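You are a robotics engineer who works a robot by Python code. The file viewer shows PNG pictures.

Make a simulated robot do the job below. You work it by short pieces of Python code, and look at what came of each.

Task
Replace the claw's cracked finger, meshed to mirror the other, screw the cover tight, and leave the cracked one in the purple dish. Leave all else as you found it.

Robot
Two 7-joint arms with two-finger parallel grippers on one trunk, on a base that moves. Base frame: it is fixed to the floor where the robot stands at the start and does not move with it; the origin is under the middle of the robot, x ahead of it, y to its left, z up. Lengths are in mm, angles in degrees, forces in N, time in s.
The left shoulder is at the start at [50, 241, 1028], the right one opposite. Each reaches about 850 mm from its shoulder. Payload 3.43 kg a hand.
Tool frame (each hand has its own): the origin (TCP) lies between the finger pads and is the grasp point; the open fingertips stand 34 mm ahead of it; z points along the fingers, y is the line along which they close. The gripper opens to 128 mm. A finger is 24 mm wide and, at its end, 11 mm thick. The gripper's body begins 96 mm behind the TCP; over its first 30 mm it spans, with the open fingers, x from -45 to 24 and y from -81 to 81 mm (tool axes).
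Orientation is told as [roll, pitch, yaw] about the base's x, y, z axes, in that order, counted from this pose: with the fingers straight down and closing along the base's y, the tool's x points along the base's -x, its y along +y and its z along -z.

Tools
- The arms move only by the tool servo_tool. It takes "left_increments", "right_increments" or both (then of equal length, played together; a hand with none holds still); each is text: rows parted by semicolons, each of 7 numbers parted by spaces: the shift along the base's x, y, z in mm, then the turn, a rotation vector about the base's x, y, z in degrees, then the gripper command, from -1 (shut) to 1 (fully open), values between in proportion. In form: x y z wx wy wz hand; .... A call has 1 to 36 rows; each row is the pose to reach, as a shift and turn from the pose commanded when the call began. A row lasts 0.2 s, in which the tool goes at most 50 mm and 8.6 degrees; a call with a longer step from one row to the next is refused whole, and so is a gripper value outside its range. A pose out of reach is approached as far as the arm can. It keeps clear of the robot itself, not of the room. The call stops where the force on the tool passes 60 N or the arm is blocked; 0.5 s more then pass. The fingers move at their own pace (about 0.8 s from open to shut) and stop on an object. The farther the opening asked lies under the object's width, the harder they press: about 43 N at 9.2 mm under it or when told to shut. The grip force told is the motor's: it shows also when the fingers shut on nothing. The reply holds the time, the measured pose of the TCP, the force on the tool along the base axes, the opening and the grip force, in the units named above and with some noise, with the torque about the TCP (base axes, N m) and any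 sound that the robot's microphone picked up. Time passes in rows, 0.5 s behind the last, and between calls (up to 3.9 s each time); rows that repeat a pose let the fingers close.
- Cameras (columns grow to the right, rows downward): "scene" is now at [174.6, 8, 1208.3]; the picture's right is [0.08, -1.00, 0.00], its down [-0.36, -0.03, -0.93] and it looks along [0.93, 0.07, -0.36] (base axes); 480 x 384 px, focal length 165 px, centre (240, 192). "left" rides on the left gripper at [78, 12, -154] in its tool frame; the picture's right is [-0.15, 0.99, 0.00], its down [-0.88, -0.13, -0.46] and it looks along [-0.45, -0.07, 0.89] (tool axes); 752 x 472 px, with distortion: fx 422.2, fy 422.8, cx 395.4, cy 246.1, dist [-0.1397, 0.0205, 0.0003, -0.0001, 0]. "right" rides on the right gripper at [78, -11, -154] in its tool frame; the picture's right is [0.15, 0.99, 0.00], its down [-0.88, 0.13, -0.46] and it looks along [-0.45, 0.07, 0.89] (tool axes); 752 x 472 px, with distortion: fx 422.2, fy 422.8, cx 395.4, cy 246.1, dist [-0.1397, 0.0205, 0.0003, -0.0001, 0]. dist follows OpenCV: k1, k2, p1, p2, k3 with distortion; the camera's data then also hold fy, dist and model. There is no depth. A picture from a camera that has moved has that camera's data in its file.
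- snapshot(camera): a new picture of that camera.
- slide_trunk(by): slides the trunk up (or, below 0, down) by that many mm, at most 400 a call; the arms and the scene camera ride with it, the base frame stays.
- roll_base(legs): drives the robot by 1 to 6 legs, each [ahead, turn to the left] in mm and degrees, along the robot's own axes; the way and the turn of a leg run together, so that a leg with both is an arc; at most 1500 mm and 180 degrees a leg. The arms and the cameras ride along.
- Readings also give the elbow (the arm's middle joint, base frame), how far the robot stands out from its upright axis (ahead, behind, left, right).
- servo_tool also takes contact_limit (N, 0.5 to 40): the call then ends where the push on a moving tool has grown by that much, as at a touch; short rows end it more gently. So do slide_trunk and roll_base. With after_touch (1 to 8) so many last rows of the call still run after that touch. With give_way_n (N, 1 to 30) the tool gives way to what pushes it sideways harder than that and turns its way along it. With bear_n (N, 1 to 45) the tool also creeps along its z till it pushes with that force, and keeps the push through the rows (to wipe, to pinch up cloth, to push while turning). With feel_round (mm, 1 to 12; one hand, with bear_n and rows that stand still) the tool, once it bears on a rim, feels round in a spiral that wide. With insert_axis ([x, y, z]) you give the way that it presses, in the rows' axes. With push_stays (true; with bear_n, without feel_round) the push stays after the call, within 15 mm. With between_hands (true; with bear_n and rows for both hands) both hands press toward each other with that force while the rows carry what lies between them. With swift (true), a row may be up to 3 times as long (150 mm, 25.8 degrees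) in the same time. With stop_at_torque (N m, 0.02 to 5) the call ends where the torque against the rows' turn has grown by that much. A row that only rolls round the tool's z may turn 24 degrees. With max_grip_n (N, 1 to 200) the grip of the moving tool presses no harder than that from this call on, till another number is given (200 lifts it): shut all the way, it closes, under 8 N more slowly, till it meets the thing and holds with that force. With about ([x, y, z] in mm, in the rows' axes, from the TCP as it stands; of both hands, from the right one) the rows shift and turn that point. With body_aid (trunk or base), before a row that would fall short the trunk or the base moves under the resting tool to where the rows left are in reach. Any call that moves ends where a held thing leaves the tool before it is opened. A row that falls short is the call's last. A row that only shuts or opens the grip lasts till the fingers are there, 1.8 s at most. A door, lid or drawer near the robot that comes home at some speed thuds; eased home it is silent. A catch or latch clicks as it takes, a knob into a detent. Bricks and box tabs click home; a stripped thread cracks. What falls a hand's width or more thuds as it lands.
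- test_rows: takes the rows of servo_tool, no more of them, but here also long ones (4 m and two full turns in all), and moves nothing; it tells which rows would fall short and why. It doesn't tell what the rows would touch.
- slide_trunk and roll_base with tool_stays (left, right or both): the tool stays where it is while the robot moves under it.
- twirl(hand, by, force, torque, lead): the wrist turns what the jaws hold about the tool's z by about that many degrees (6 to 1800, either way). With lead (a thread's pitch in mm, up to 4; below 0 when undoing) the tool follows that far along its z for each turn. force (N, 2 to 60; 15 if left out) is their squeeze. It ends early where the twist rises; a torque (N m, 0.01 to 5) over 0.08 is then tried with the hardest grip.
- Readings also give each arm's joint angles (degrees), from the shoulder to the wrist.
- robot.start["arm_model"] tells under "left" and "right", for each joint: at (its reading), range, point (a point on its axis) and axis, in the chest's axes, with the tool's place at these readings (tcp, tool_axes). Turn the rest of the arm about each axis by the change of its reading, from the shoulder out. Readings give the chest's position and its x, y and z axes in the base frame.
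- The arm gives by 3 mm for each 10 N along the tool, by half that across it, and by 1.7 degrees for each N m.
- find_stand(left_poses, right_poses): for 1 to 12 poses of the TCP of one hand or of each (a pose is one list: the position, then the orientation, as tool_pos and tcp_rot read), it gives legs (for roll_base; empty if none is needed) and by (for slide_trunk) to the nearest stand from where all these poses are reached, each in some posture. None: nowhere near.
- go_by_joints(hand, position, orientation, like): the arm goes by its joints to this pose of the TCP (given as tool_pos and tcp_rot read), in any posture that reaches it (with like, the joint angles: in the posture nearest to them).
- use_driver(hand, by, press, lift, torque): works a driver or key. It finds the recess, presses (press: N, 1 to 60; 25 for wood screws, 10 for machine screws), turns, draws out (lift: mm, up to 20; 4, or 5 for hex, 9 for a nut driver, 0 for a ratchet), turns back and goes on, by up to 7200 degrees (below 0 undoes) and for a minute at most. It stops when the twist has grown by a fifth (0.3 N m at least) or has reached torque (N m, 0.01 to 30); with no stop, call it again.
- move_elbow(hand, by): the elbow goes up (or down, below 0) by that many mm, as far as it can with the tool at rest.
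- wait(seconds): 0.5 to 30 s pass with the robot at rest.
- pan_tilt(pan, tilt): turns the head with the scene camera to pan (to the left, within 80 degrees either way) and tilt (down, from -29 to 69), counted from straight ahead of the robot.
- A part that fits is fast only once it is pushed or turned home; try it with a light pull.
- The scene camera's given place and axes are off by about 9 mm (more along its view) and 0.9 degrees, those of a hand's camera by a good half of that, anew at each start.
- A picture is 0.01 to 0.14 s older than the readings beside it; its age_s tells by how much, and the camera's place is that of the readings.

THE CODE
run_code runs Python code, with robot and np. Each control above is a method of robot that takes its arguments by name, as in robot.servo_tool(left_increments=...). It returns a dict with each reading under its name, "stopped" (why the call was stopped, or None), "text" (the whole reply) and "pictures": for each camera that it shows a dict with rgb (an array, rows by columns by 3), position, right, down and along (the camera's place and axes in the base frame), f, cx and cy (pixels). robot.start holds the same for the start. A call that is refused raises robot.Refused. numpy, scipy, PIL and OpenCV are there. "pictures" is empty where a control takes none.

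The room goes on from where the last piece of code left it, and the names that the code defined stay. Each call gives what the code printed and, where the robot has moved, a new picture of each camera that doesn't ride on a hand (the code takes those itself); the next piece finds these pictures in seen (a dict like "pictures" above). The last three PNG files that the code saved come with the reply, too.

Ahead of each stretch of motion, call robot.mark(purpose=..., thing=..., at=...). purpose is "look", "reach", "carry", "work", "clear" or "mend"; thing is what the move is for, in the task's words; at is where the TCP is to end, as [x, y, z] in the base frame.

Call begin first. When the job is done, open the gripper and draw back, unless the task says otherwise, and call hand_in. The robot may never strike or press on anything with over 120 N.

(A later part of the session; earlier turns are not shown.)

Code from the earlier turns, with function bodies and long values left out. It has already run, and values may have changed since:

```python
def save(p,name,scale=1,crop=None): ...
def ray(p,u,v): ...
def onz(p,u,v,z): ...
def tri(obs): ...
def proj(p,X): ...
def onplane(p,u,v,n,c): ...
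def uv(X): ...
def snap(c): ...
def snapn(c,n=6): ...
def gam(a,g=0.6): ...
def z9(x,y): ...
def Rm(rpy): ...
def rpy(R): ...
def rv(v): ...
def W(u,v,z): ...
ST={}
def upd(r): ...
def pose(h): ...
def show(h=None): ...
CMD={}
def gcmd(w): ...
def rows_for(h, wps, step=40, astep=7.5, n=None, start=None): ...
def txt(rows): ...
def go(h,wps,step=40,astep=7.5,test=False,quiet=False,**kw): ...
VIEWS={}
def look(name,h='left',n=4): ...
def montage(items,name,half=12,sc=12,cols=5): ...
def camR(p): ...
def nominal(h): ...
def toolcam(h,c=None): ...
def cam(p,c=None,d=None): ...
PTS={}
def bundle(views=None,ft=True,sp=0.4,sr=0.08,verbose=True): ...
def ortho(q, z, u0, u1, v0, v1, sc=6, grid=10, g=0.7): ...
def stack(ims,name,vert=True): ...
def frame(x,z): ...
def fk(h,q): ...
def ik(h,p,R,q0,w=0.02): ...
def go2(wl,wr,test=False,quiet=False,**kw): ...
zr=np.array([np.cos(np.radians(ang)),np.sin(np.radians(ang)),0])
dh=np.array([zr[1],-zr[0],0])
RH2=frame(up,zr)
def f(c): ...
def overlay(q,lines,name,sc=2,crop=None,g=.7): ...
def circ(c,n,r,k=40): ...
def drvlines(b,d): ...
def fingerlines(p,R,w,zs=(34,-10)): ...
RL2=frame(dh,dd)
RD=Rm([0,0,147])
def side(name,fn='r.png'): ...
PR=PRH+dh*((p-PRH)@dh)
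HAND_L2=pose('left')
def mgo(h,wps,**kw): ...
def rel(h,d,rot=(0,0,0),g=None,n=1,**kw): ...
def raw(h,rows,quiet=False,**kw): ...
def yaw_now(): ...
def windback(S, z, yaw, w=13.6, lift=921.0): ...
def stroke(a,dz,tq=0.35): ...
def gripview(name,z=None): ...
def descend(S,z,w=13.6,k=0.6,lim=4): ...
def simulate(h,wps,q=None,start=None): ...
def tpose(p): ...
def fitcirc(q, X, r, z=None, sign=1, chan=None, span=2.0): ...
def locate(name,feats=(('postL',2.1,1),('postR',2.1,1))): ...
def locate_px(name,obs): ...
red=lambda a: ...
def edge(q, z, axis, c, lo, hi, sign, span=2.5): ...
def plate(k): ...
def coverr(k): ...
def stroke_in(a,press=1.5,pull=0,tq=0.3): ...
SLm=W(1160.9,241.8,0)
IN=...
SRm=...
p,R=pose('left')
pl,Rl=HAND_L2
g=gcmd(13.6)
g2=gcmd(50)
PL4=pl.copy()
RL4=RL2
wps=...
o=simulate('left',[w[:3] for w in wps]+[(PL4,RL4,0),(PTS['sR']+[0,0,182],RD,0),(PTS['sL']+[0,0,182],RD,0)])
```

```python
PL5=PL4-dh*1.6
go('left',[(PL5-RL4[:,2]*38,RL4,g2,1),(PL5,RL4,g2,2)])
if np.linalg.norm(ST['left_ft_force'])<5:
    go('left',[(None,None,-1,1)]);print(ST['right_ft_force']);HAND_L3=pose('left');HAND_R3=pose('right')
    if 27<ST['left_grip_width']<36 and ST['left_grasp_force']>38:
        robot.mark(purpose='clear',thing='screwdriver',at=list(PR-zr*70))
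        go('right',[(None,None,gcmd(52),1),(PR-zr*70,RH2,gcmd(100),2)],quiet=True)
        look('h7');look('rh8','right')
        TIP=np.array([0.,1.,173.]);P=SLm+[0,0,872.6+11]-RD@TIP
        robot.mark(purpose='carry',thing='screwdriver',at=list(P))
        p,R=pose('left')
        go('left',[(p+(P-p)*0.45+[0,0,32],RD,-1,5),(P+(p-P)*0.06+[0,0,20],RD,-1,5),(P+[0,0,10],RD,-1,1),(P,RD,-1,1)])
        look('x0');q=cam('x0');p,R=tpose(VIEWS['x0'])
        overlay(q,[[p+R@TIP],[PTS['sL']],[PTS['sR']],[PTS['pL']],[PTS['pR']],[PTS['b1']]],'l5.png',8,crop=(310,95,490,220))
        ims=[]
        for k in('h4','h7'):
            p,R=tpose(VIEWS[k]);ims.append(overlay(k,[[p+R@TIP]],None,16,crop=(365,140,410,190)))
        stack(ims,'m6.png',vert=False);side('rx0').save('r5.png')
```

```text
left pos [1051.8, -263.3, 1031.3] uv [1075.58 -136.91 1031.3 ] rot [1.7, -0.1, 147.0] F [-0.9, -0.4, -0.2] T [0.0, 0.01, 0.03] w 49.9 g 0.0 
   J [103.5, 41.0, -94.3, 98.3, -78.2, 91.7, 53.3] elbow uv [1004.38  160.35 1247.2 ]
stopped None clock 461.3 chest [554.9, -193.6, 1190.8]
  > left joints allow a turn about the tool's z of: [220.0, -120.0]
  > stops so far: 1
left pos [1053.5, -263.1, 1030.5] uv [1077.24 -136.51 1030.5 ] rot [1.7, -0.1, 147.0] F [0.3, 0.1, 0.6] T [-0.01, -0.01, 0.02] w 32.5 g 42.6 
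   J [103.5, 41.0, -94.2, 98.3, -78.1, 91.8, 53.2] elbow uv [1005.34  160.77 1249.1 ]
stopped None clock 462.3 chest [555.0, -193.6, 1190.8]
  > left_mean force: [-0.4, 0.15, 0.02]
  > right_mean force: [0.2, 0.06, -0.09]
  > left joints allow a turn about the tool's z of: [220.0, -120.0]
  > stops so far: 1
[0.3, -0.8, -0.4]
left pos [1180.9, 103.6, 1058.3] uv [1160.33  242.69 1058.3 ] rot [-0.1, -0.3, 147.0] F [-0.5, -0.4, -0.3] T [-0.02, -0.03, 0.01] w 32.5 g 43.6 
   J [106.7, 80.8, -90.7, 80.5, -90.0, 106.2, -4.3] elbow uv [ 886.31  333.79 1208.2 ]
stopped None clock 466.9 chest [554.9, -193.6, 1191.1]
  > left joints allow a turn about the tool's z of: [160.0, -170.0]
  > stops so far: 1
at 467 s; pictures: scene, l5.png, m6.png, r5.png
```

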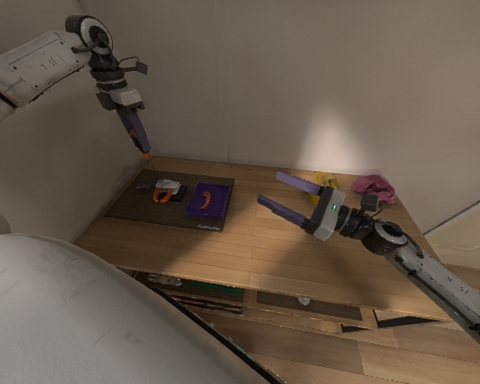

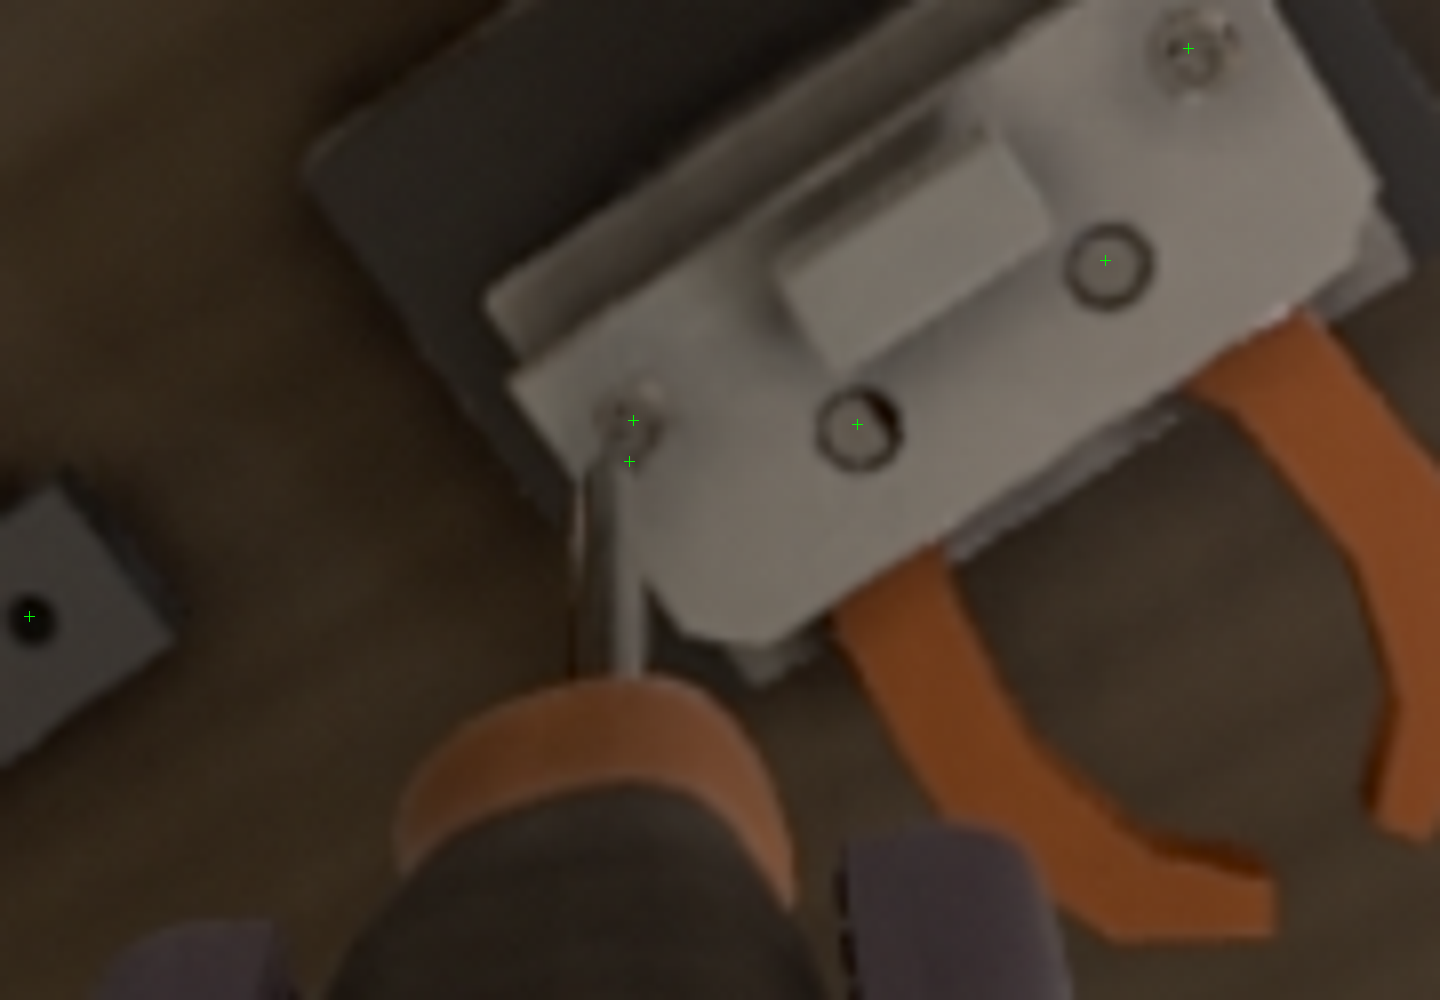

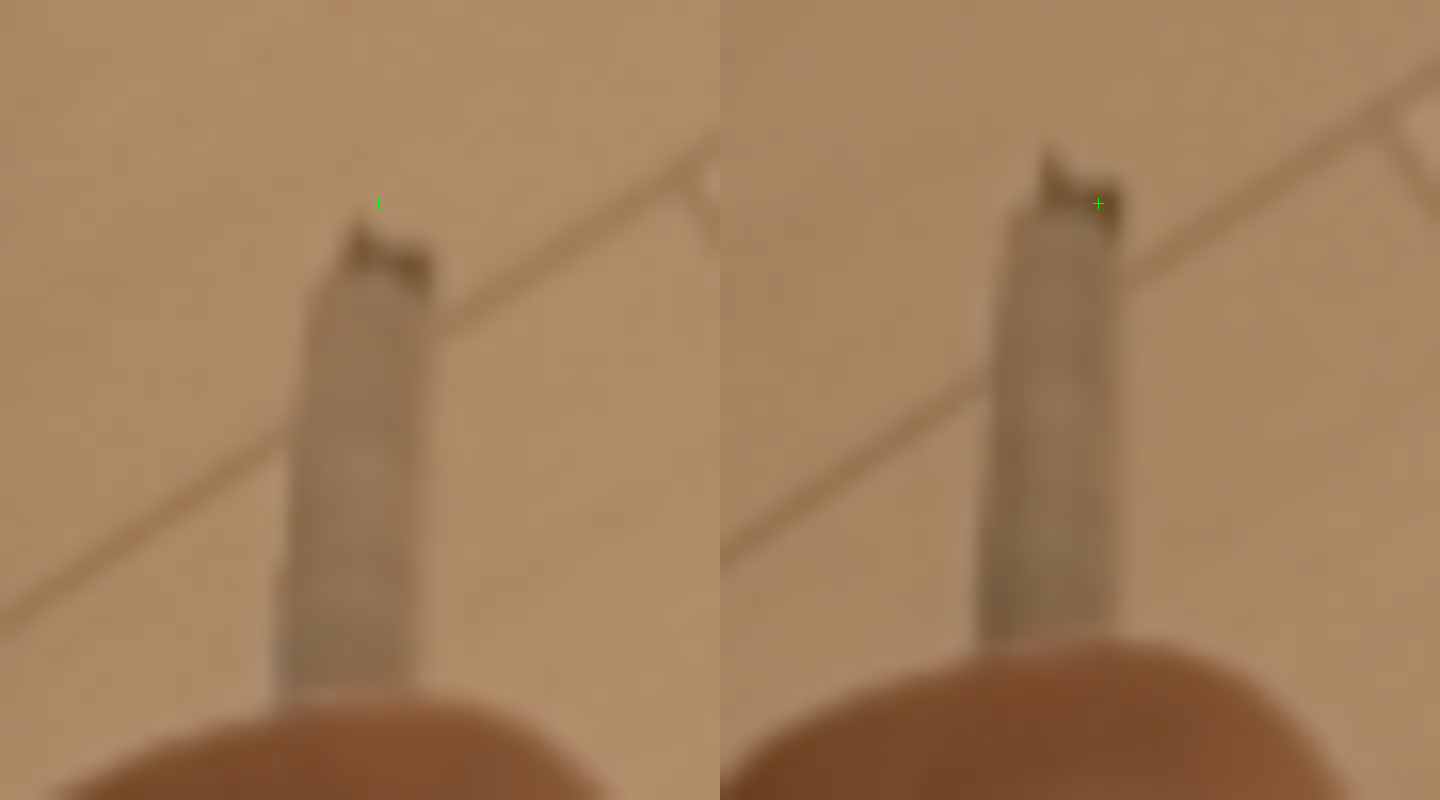

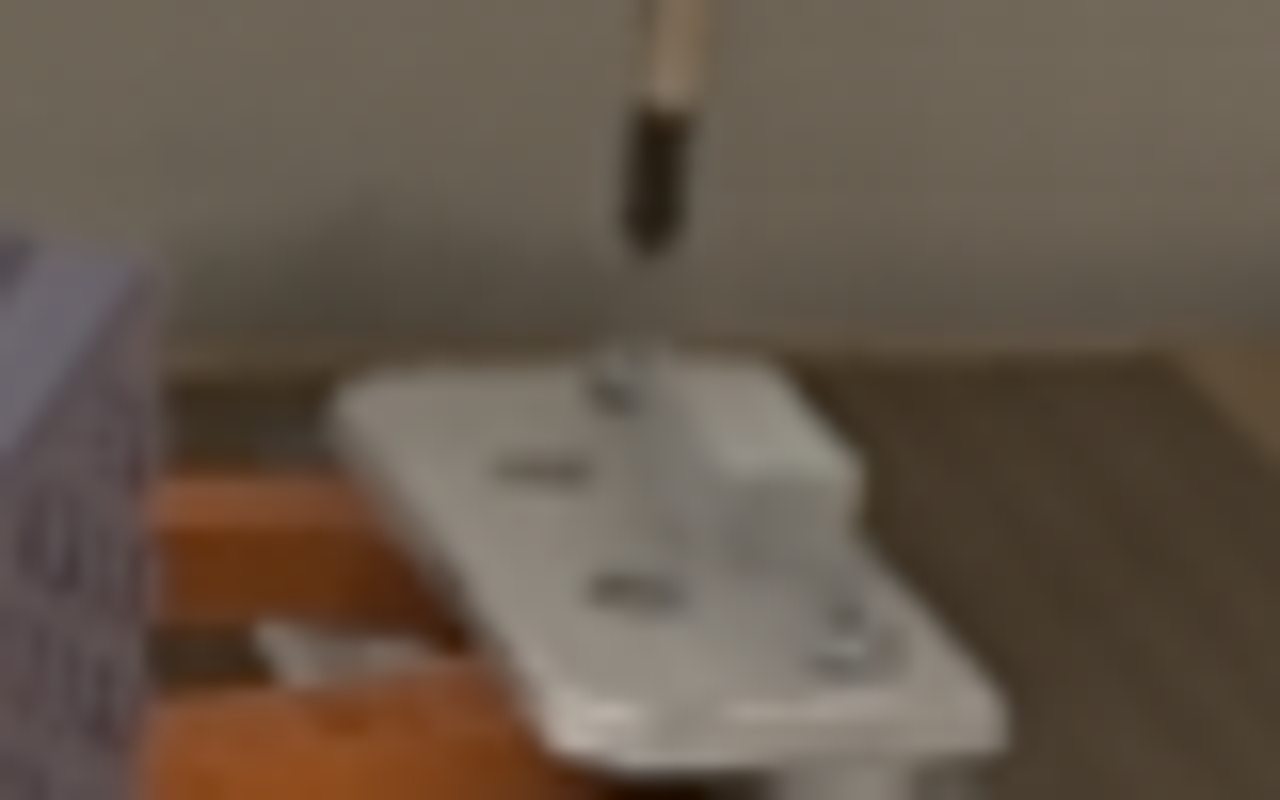

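```python
p,R=tpose(VIEWS['h7']);o,d=ray(cam('h7'),365+348/16,140+197/16);ot=R.T@(o-p);dt=R.T@d;TIP=ot+dt*(176-ot[2])/dt[2];print(TIP)
p,R=locate_px('x0',dict(pL=(310+859/8,95+430/8),pR=(310+1108/8,95+267/8),b1=(310+32/8,95+621/8)))
e=p+R@TIP-(SLm+[0,0,872.6]);print(uv(e))
robot.mark(purpose='work',thing='cover screw',at=list(p-e))
rel('left',-e+[0,0,5.5],quiet=True)
r=upd(robot.use_driver(hand='left',by=720,press=12,lift=4,torque=1.5));CMD.pop('left',None);show('left')
p,R=pose('left');print(p+R@TIP-PTS['sL'])
look('x1');save(gam(VIEWS['x1'],.7),'l6.png',8,crop=(300,90,480,220));side('rx1').save('r6.png')
```

```text
[ -0.24  -0.6  176.  ]
locate x0 [ 0.45 -0.16 -0.07 -0.   -0.04  0.02] [ 0.06 -0.02 -0.06 -0.11 -0.03  0.05]
[0.55 2.26 9.21]
left pos [1178.7, 101.4, 1049.3] uv [1158.4   240.25 1049.3 ] rot [0.1, 0.2, 18.6] F [0.7, -0.3, -0.3] T [0.0, -0.01, -0.02] w 32.2 g 42.4 
   J [87.4, 81.3, -69.9, 82.3, -92.8, 107.6, -131.9] elbow uv [ 889.38  332.55 1197.1 ]
stopped it turns no further clock 503.4 chest [555.8, -194.1, 1192.4]
  > stops so far: 1
  > turned: 250.0
  > stopped: it turns no further
[-2.98 -1.69  1.24]
at 503 s; pictures: scene, l6.png, r6.png
```

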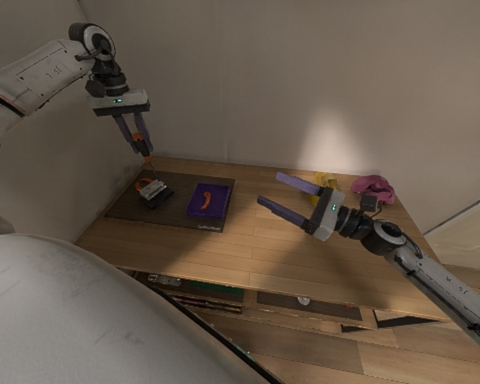

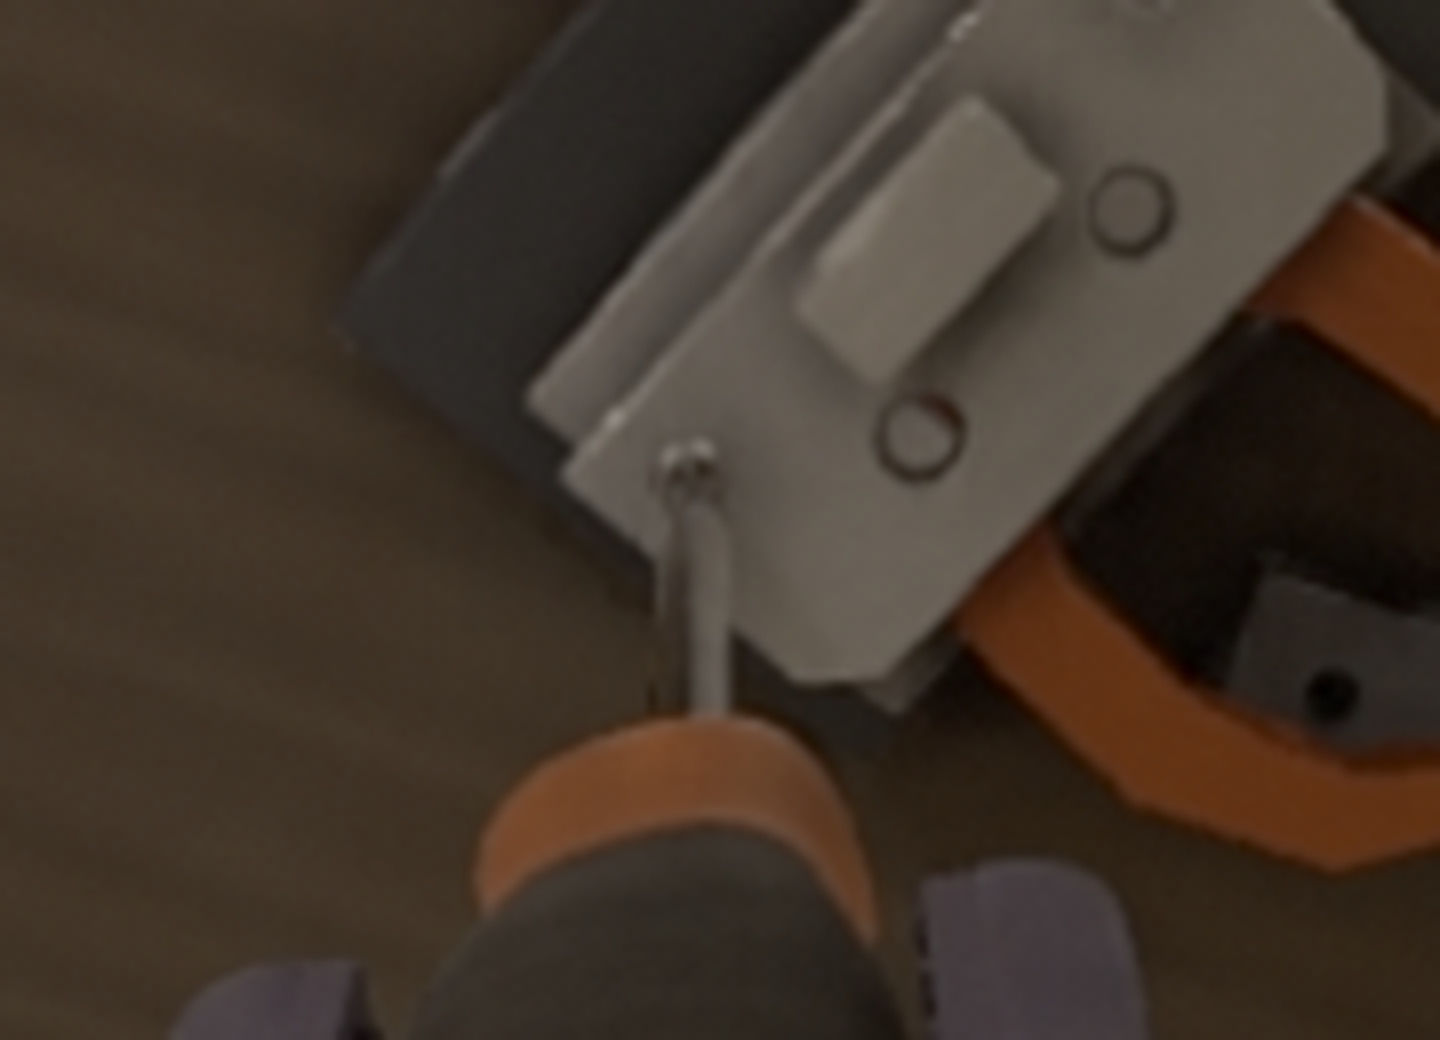

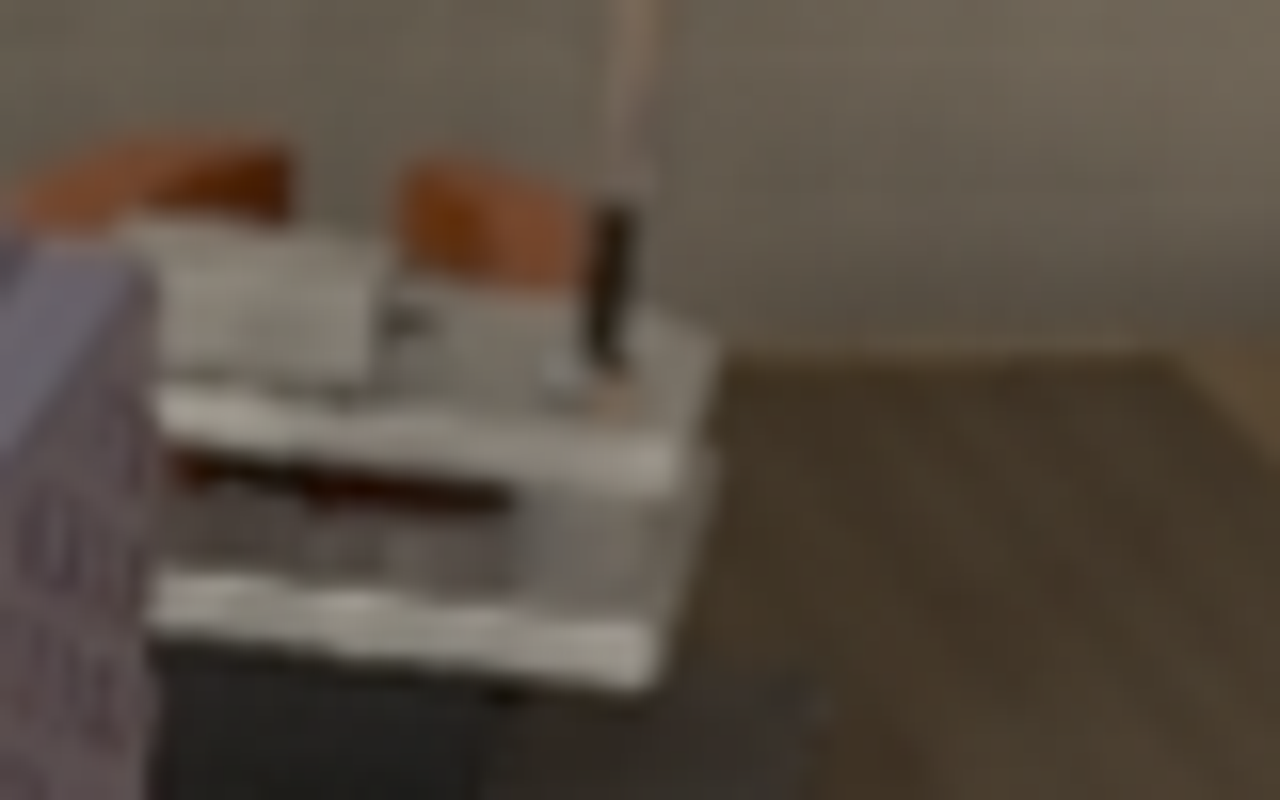

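```python
overlay('x1',[[PTS['b1']],[PTS['b2']]],'l7.png',2,g=.6)
stack([ortho('x1',868,1040,1230,170,380,sc=4.5),ortho('x1',825,1040,1230,170,380,sc=4.5)],'m7.png',vert=False)
save(gam(VIEWS['rx1'],.7),'r7.png',5,crop=(150,110,450,300))
```

```text
at 503 s; pictures: l7.png, m7.png, r7.png
```

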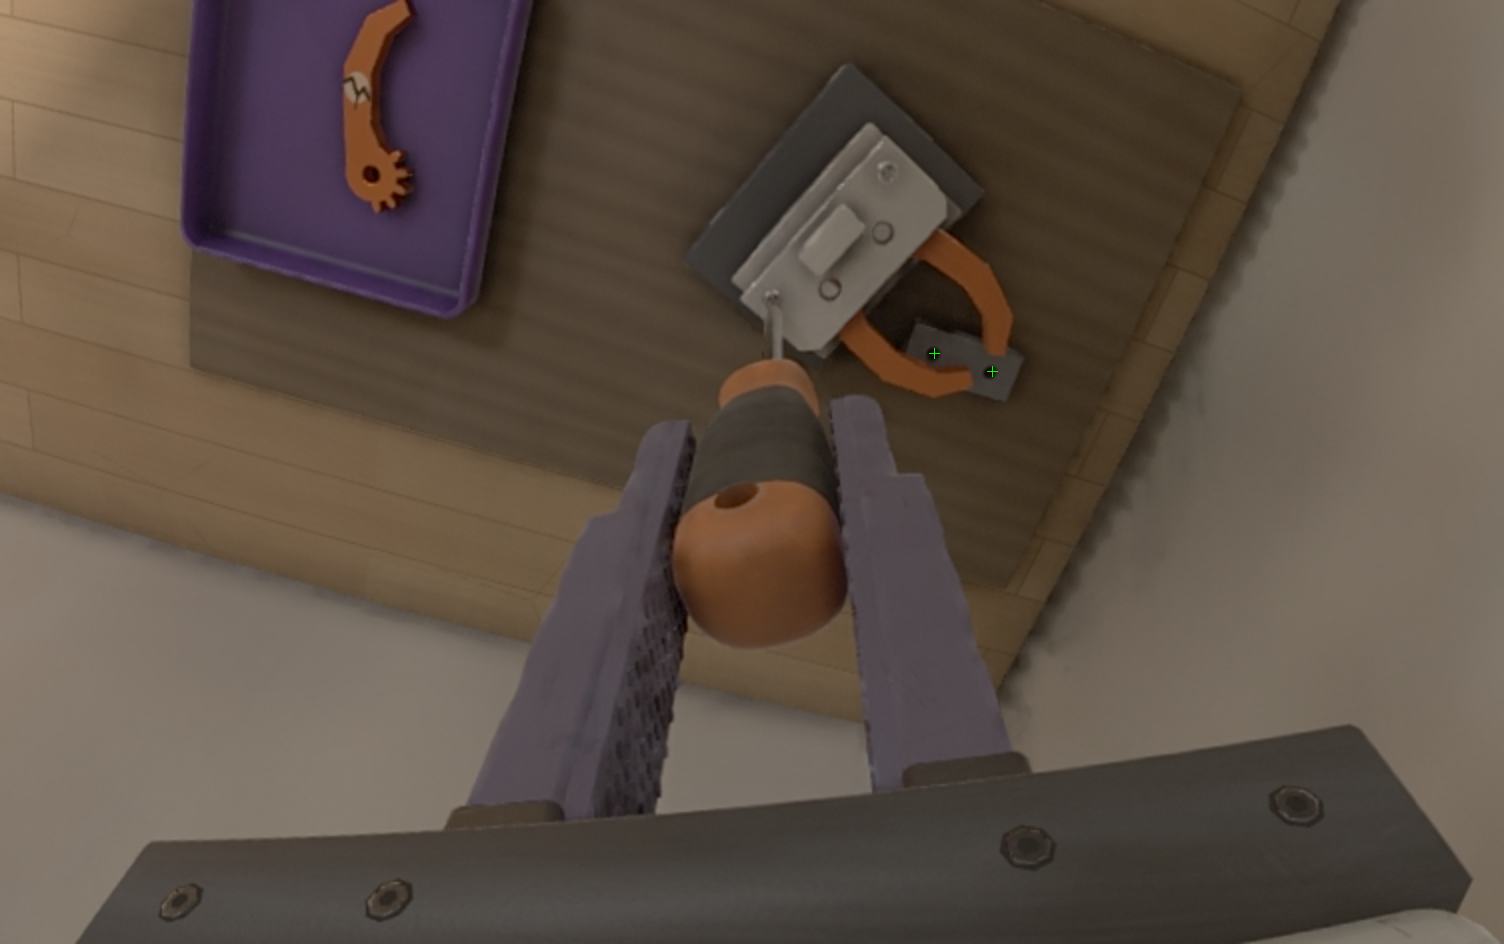

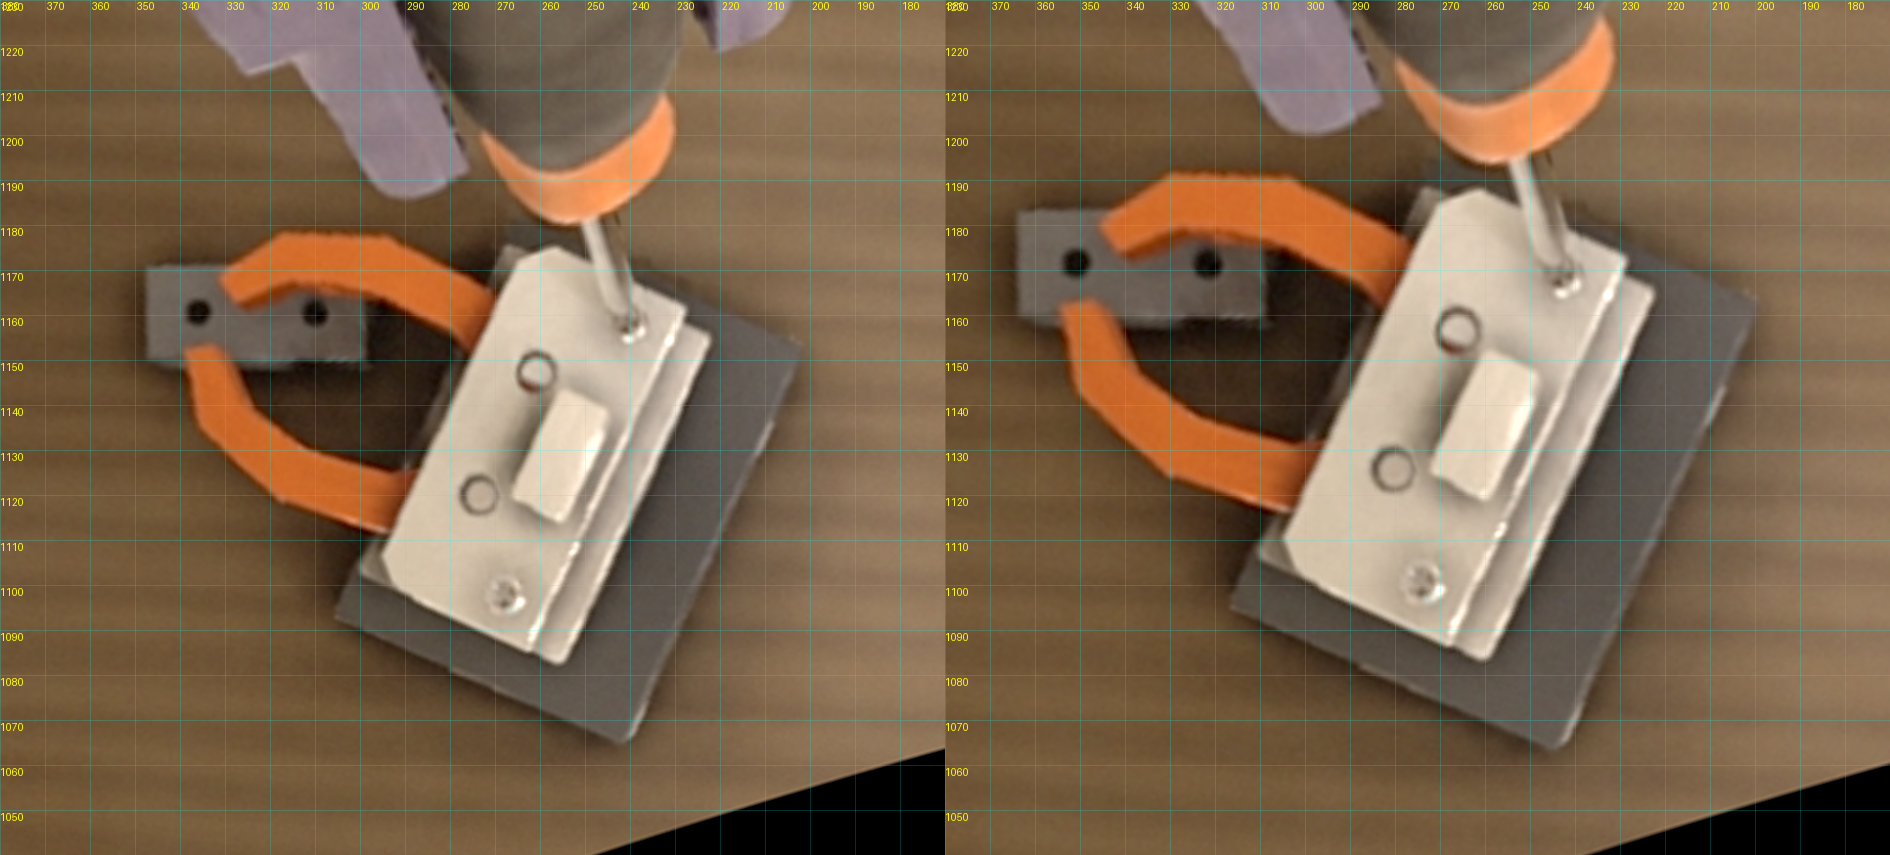

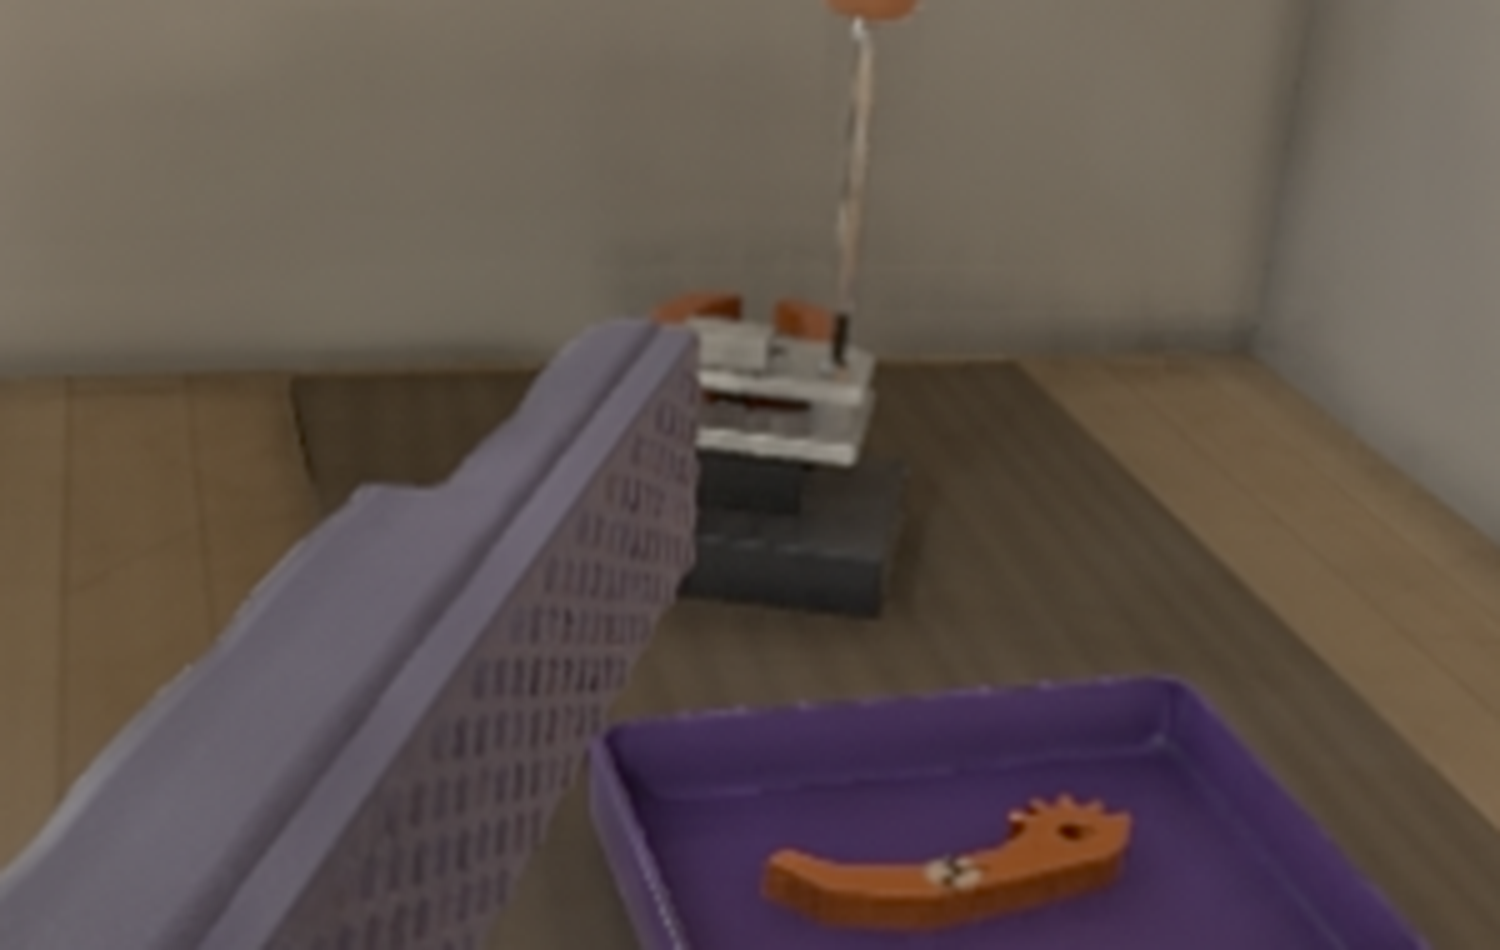

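```python
p,R=locate_px('x1',dict(b1=(300+1333/8,90+694/8),b2=(990.5/2,372/2)))
q=cam('x1');SL2=onz(q,386.1,148.75,871.8);pl=onz(q,300+921/8,90+437/8,868);pr_=onz(q,300+1131/8,90+212/8,868);SR2=onz(q,886.5/2,171/2,872)
print(uv(SL2),uv(SR2),uv(pl),uv(pr_),np.linalg.norm(SL2-SR2),'tip',uv(p+R@TIP))
R1=Rm([0,0,18.6+94]);d=SL2+[0,0,3]-R1@TIP-p;print(d)
robot.mark(purpose='mend',thing='cover screw',at=list(SL2-R1@TIP))
raw('left',[list(d)+[0,0,4,-1]]+[list(d)+[0,0,4+22.5*i,-1] for i in range(1,5)])
look('x2');p,R=tpose(VIEWS['x2']);stack([overlay('x2',[[p+R@TIP],[SL2]],None,16,crop=(362,130,412,185)),overlay('x2',[],None,16,crop=(362,130,412,185))],'l8.png',vert=False);side('rx2').save('r8.png')
```

```text
locate x1 [-0.2   0.42  0.09  0.05  0.02  0.02] [-0.1   0.11  0.21 -0.13]
[1155.95  239.96  871.8 ] [1096.7   267.06  872.  ] [1146.89  261.39  868.  ] [1119.59  274.04  868.  ] 65.15468905106299 tip [1158.29  241.2   872.9 ]
[-3.21 -1.21  1.9 ]
left pos [1175.7, 98.7, 1051.4] uv [1155.74  237.21 1051.4 ] rot [0.4, -0.1, 112.5] F [-0.7, -0.7, -0.8] T [0.0, 0.01, -0.01] w 32.2 g 42.9 
   J [84.3, 81.1, -65.8, 82.7, -93.1, 108.6, -37.6] elbow uv [ 888.24  332.81 1192.9 ]
stopped None clock 504.8 chest [555.9, -194.1, 1192.4]
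  > left joints allow a turn about the tool's z of: [130.0, -210.0]
  > stops so far: 1
at 505 s; pictures: scene, l8.png, r8.png
```

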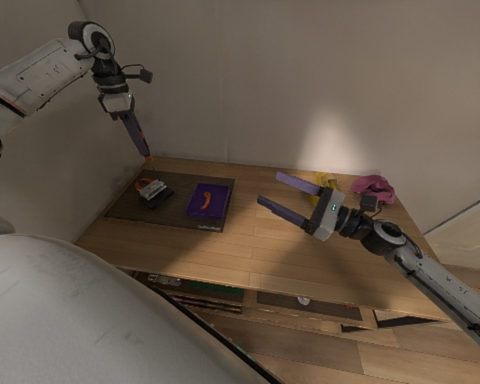

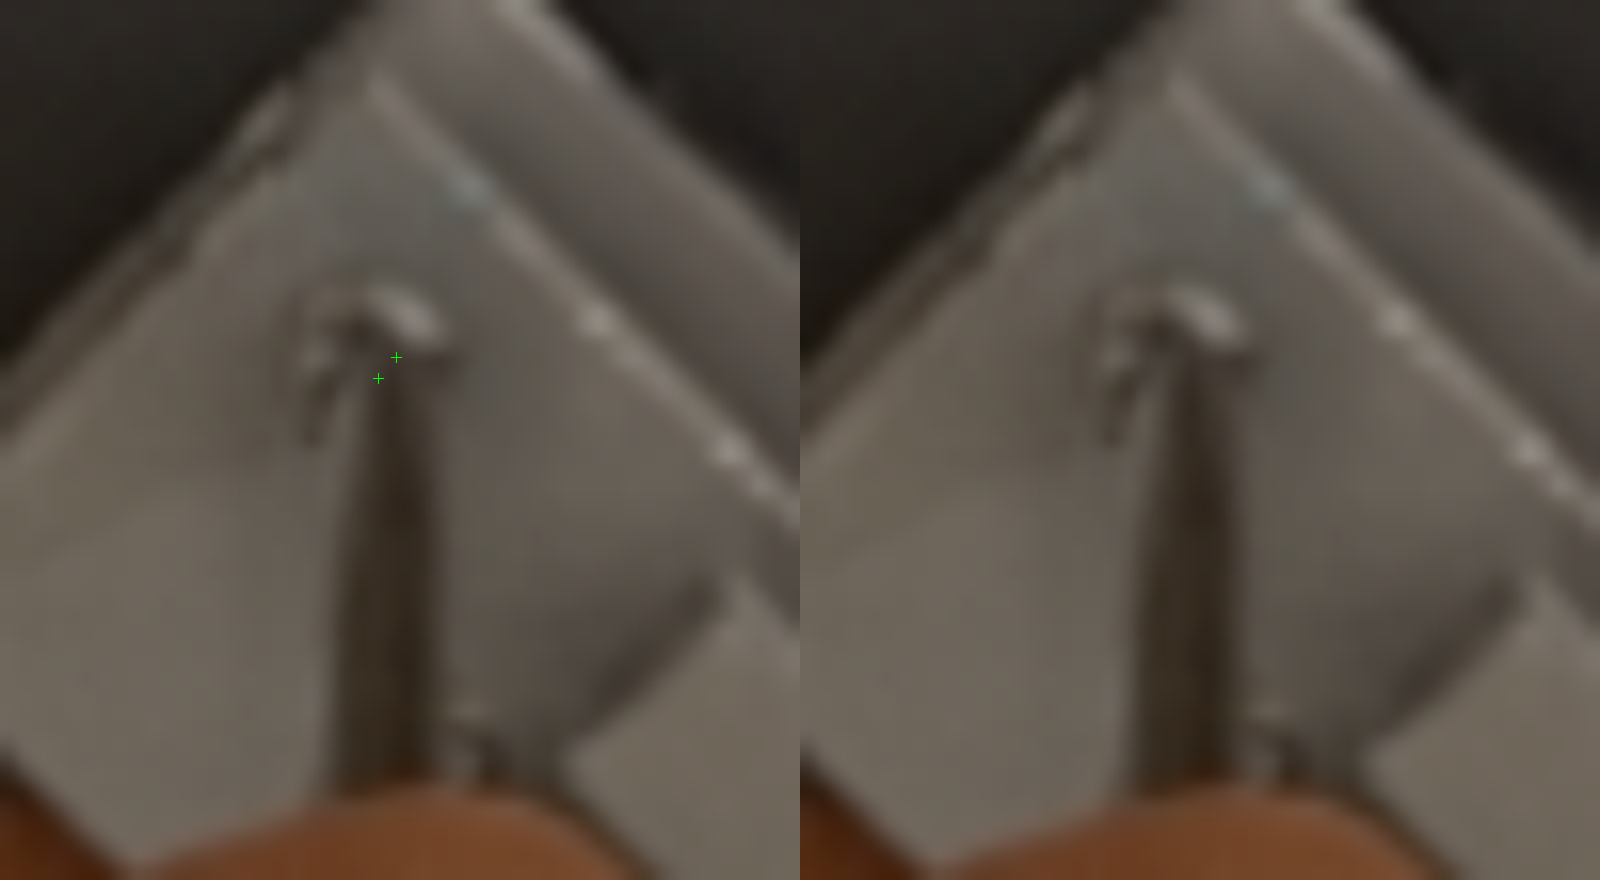

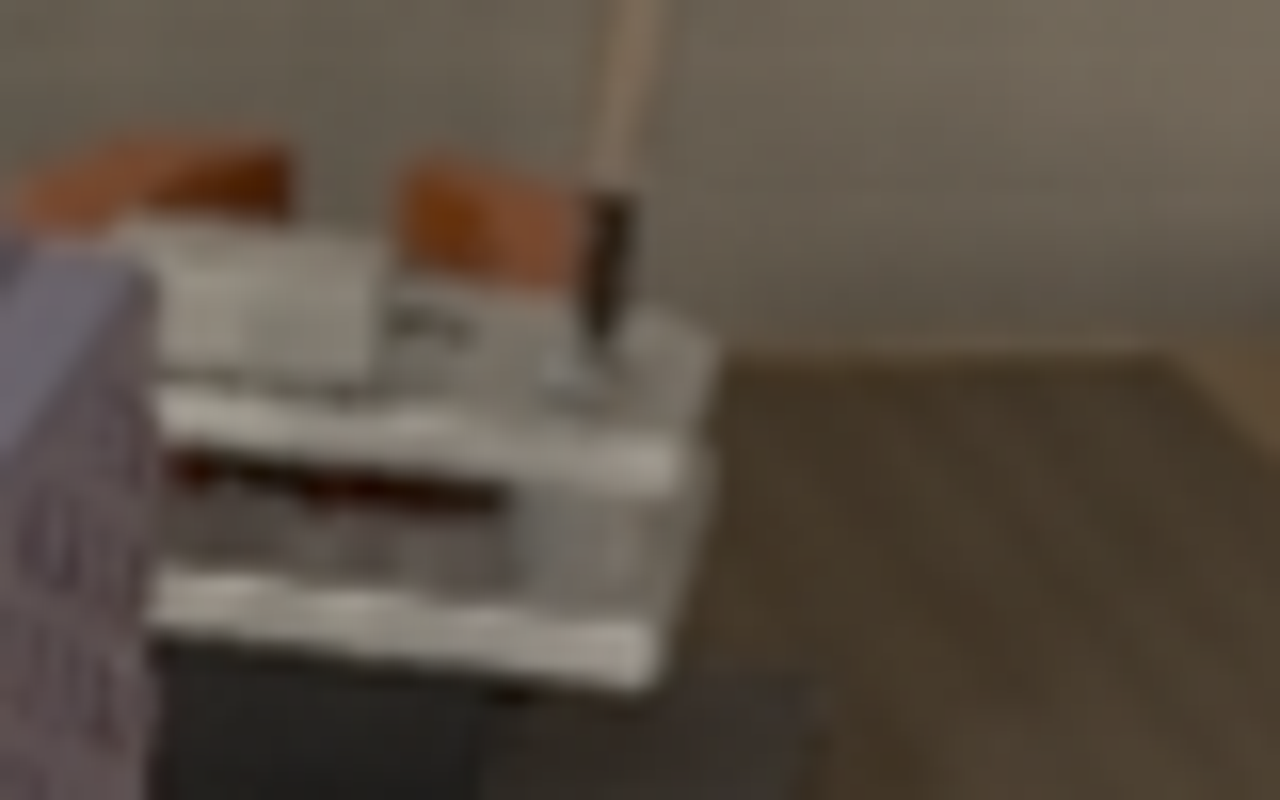

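```python
raw('left',[[0,0,-z,0,0,0,-1] for z in(2,4,5.5,7,8.5,10)],contact_limit=6)
p,R=pose('left');print('tip',uv(p+R@TIP)-uv(SL2))
if (p+R@TIP)[2]<871.0:
    raw('left',[[0,0,0,0,0,0,-1]]*4,bear_n=28)
    p,R=pose('left');print('tip',uv(p+R@TIP)-uv(SL2))
look('x3');stack([overlay('x3',[],None,8,crop=(320,110,470,220))],'l8.png',vert=False);side('rx3').save('r8.png')
```

```text
left pos [1176.4, 100.4, 1048.2] uv [1156.24  238.98 1048.2 ] rot [0.2, 0.0, 112.8] F [1.5, 0.8, 1.3] T [0.0, -0.05, 0.02] w 32.2 g 43.0 
   J [83.8, 81.4, -65.9, 83.1, -93.0, 107.9, -37.1] elbow uv [ 886.02  332.85 1195.  ]
stopped stopped in row 5 (left hand): the force on the tool changed by as much as was asked; the commanded pose now lies on the row's line, as far along as the tool got clock 506.3 chest [555.6, -194.1, 1192.3]
  > left joints allow a turn about the tool's z of: [130.0, -210.0]
  > stops so far: 1
  > stopped in row 5 (left hand): the force on the tool changed by as much as was asked; the commanded pose now lies on the row's line, as far along as the tool got
tip [ 0.15 -0.77  0.4 ]
at 506 s; pictures: scene, l8.png, r8.png
```

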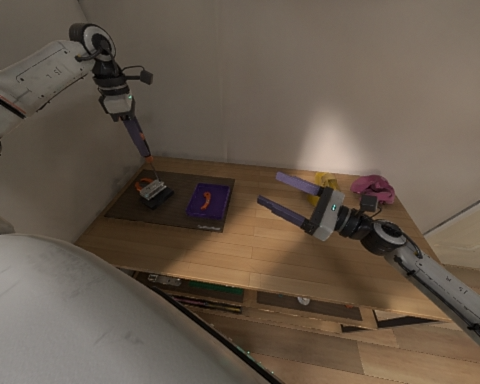

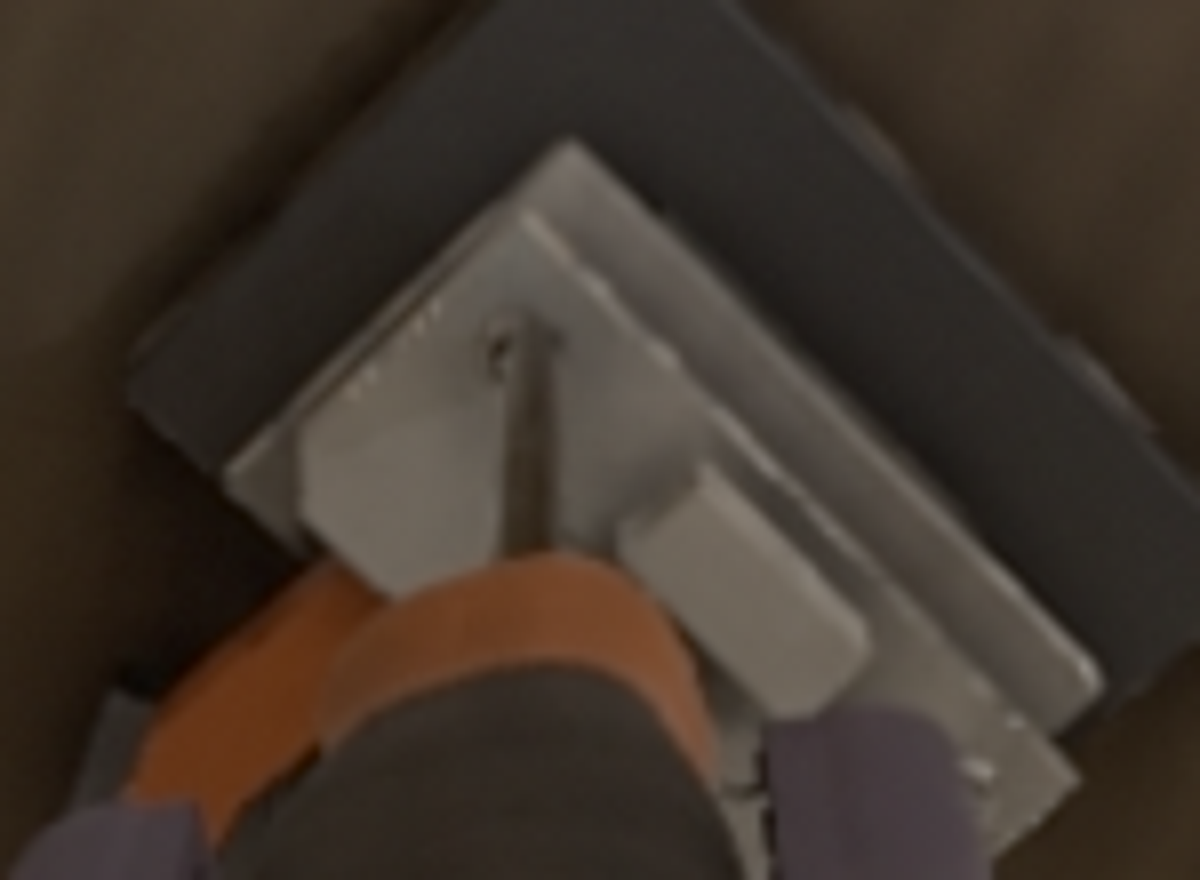

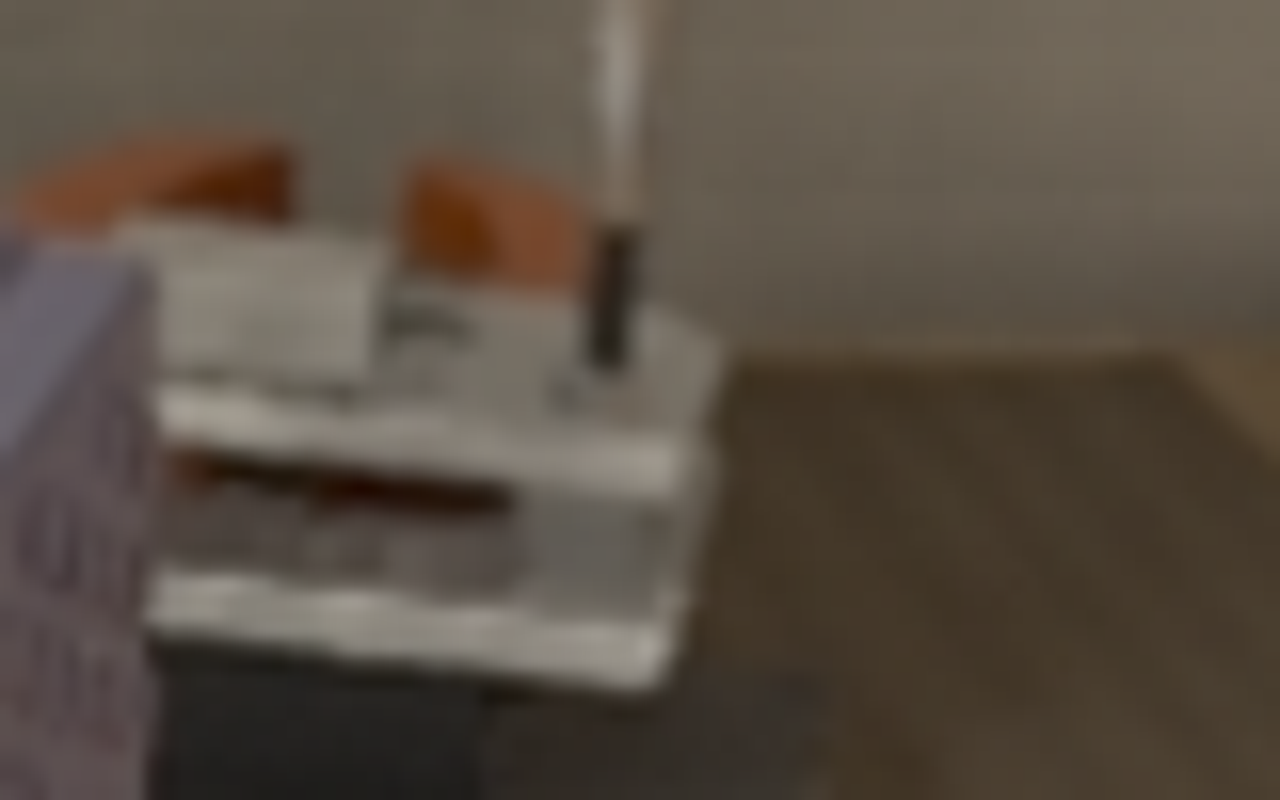

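```python
show('left'); show('right')
look('c1'); side('c1s')
```

```text
left pos [1176.4, 100.4, 1048.2] uv [1156.24  238.98 1048.2 ] rot [0.2, 0.0, 112.8] F [1.5, 0.8, 1.3] T [0.0, -0.05, 0.02] w 32.2 g 43.0 
   J [83.8, 81.4, -65.9, 83.1, -93.0, 107.9, -37.1] elbow uv [ 886.02  332.85 1195.  ]
stopped stopped in row 5 (left hand): the force on the tool changed by as much as was asked; the commanded pose now lies on the row's line, as far along as the tool got clock 506.3 chest [555.6, -194.1, 1192.3]
  > left joints allow a turn about the tool's z of: [130.0, -210.0]
  > stops so far: 1
  > stopped in row 5 (left hand): the force on the tool changed by as much as was asked; the commanded pose now lies on the row's line, as far along as the tool got
right pos [1011.6, -325.0, 1009.9] uv [1042.97 -202.94 1009.9 ] rot [115.5, 89.9, -7.4] F [0.1, 1.0, 0.2] T [-0.02, 0.01, -0.03] w 99.5 g 0.1 
   J [51.2, 28.7, -70.7, 92.4, -33.0, 28.1, -90.5] elbow uv [ 684.78 -578.19 1021.4 ]
stopped stopped in row 5 (left hand): the force on the tool changed by as much as was asked; the commanded pose now lies on the row's line, as far along as the tool got clock 506.3 chest [555.6, -194.1, 1192.3]
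  > left joints allow a turn about the tool's z of: [130.0, -210.0]
  > stops so far: 1
  > stopped in row 5 (left hand): the force on the tool changed by as much as was asked; the commanded pose now lies on the row's line, as far along as the tool got
at 506 s; pictures: none, as the robot has not moved
```

```python
from PIL import Image
Image.fromarray(np.asarray(VIEWS['c1']['rgb']).astype(np.uint8)).resize((1504,944),Image.LANCZOS).save('c1a.png')
Image.fromarray(np.asarray(VIEWS['c1s']['rgb']).astype(np.uint8)).resize((1504,944),Image.LANCZOS).save('c1b.png')
```

```text
at 506 s; pictures: c1a.png, c1b.png
```

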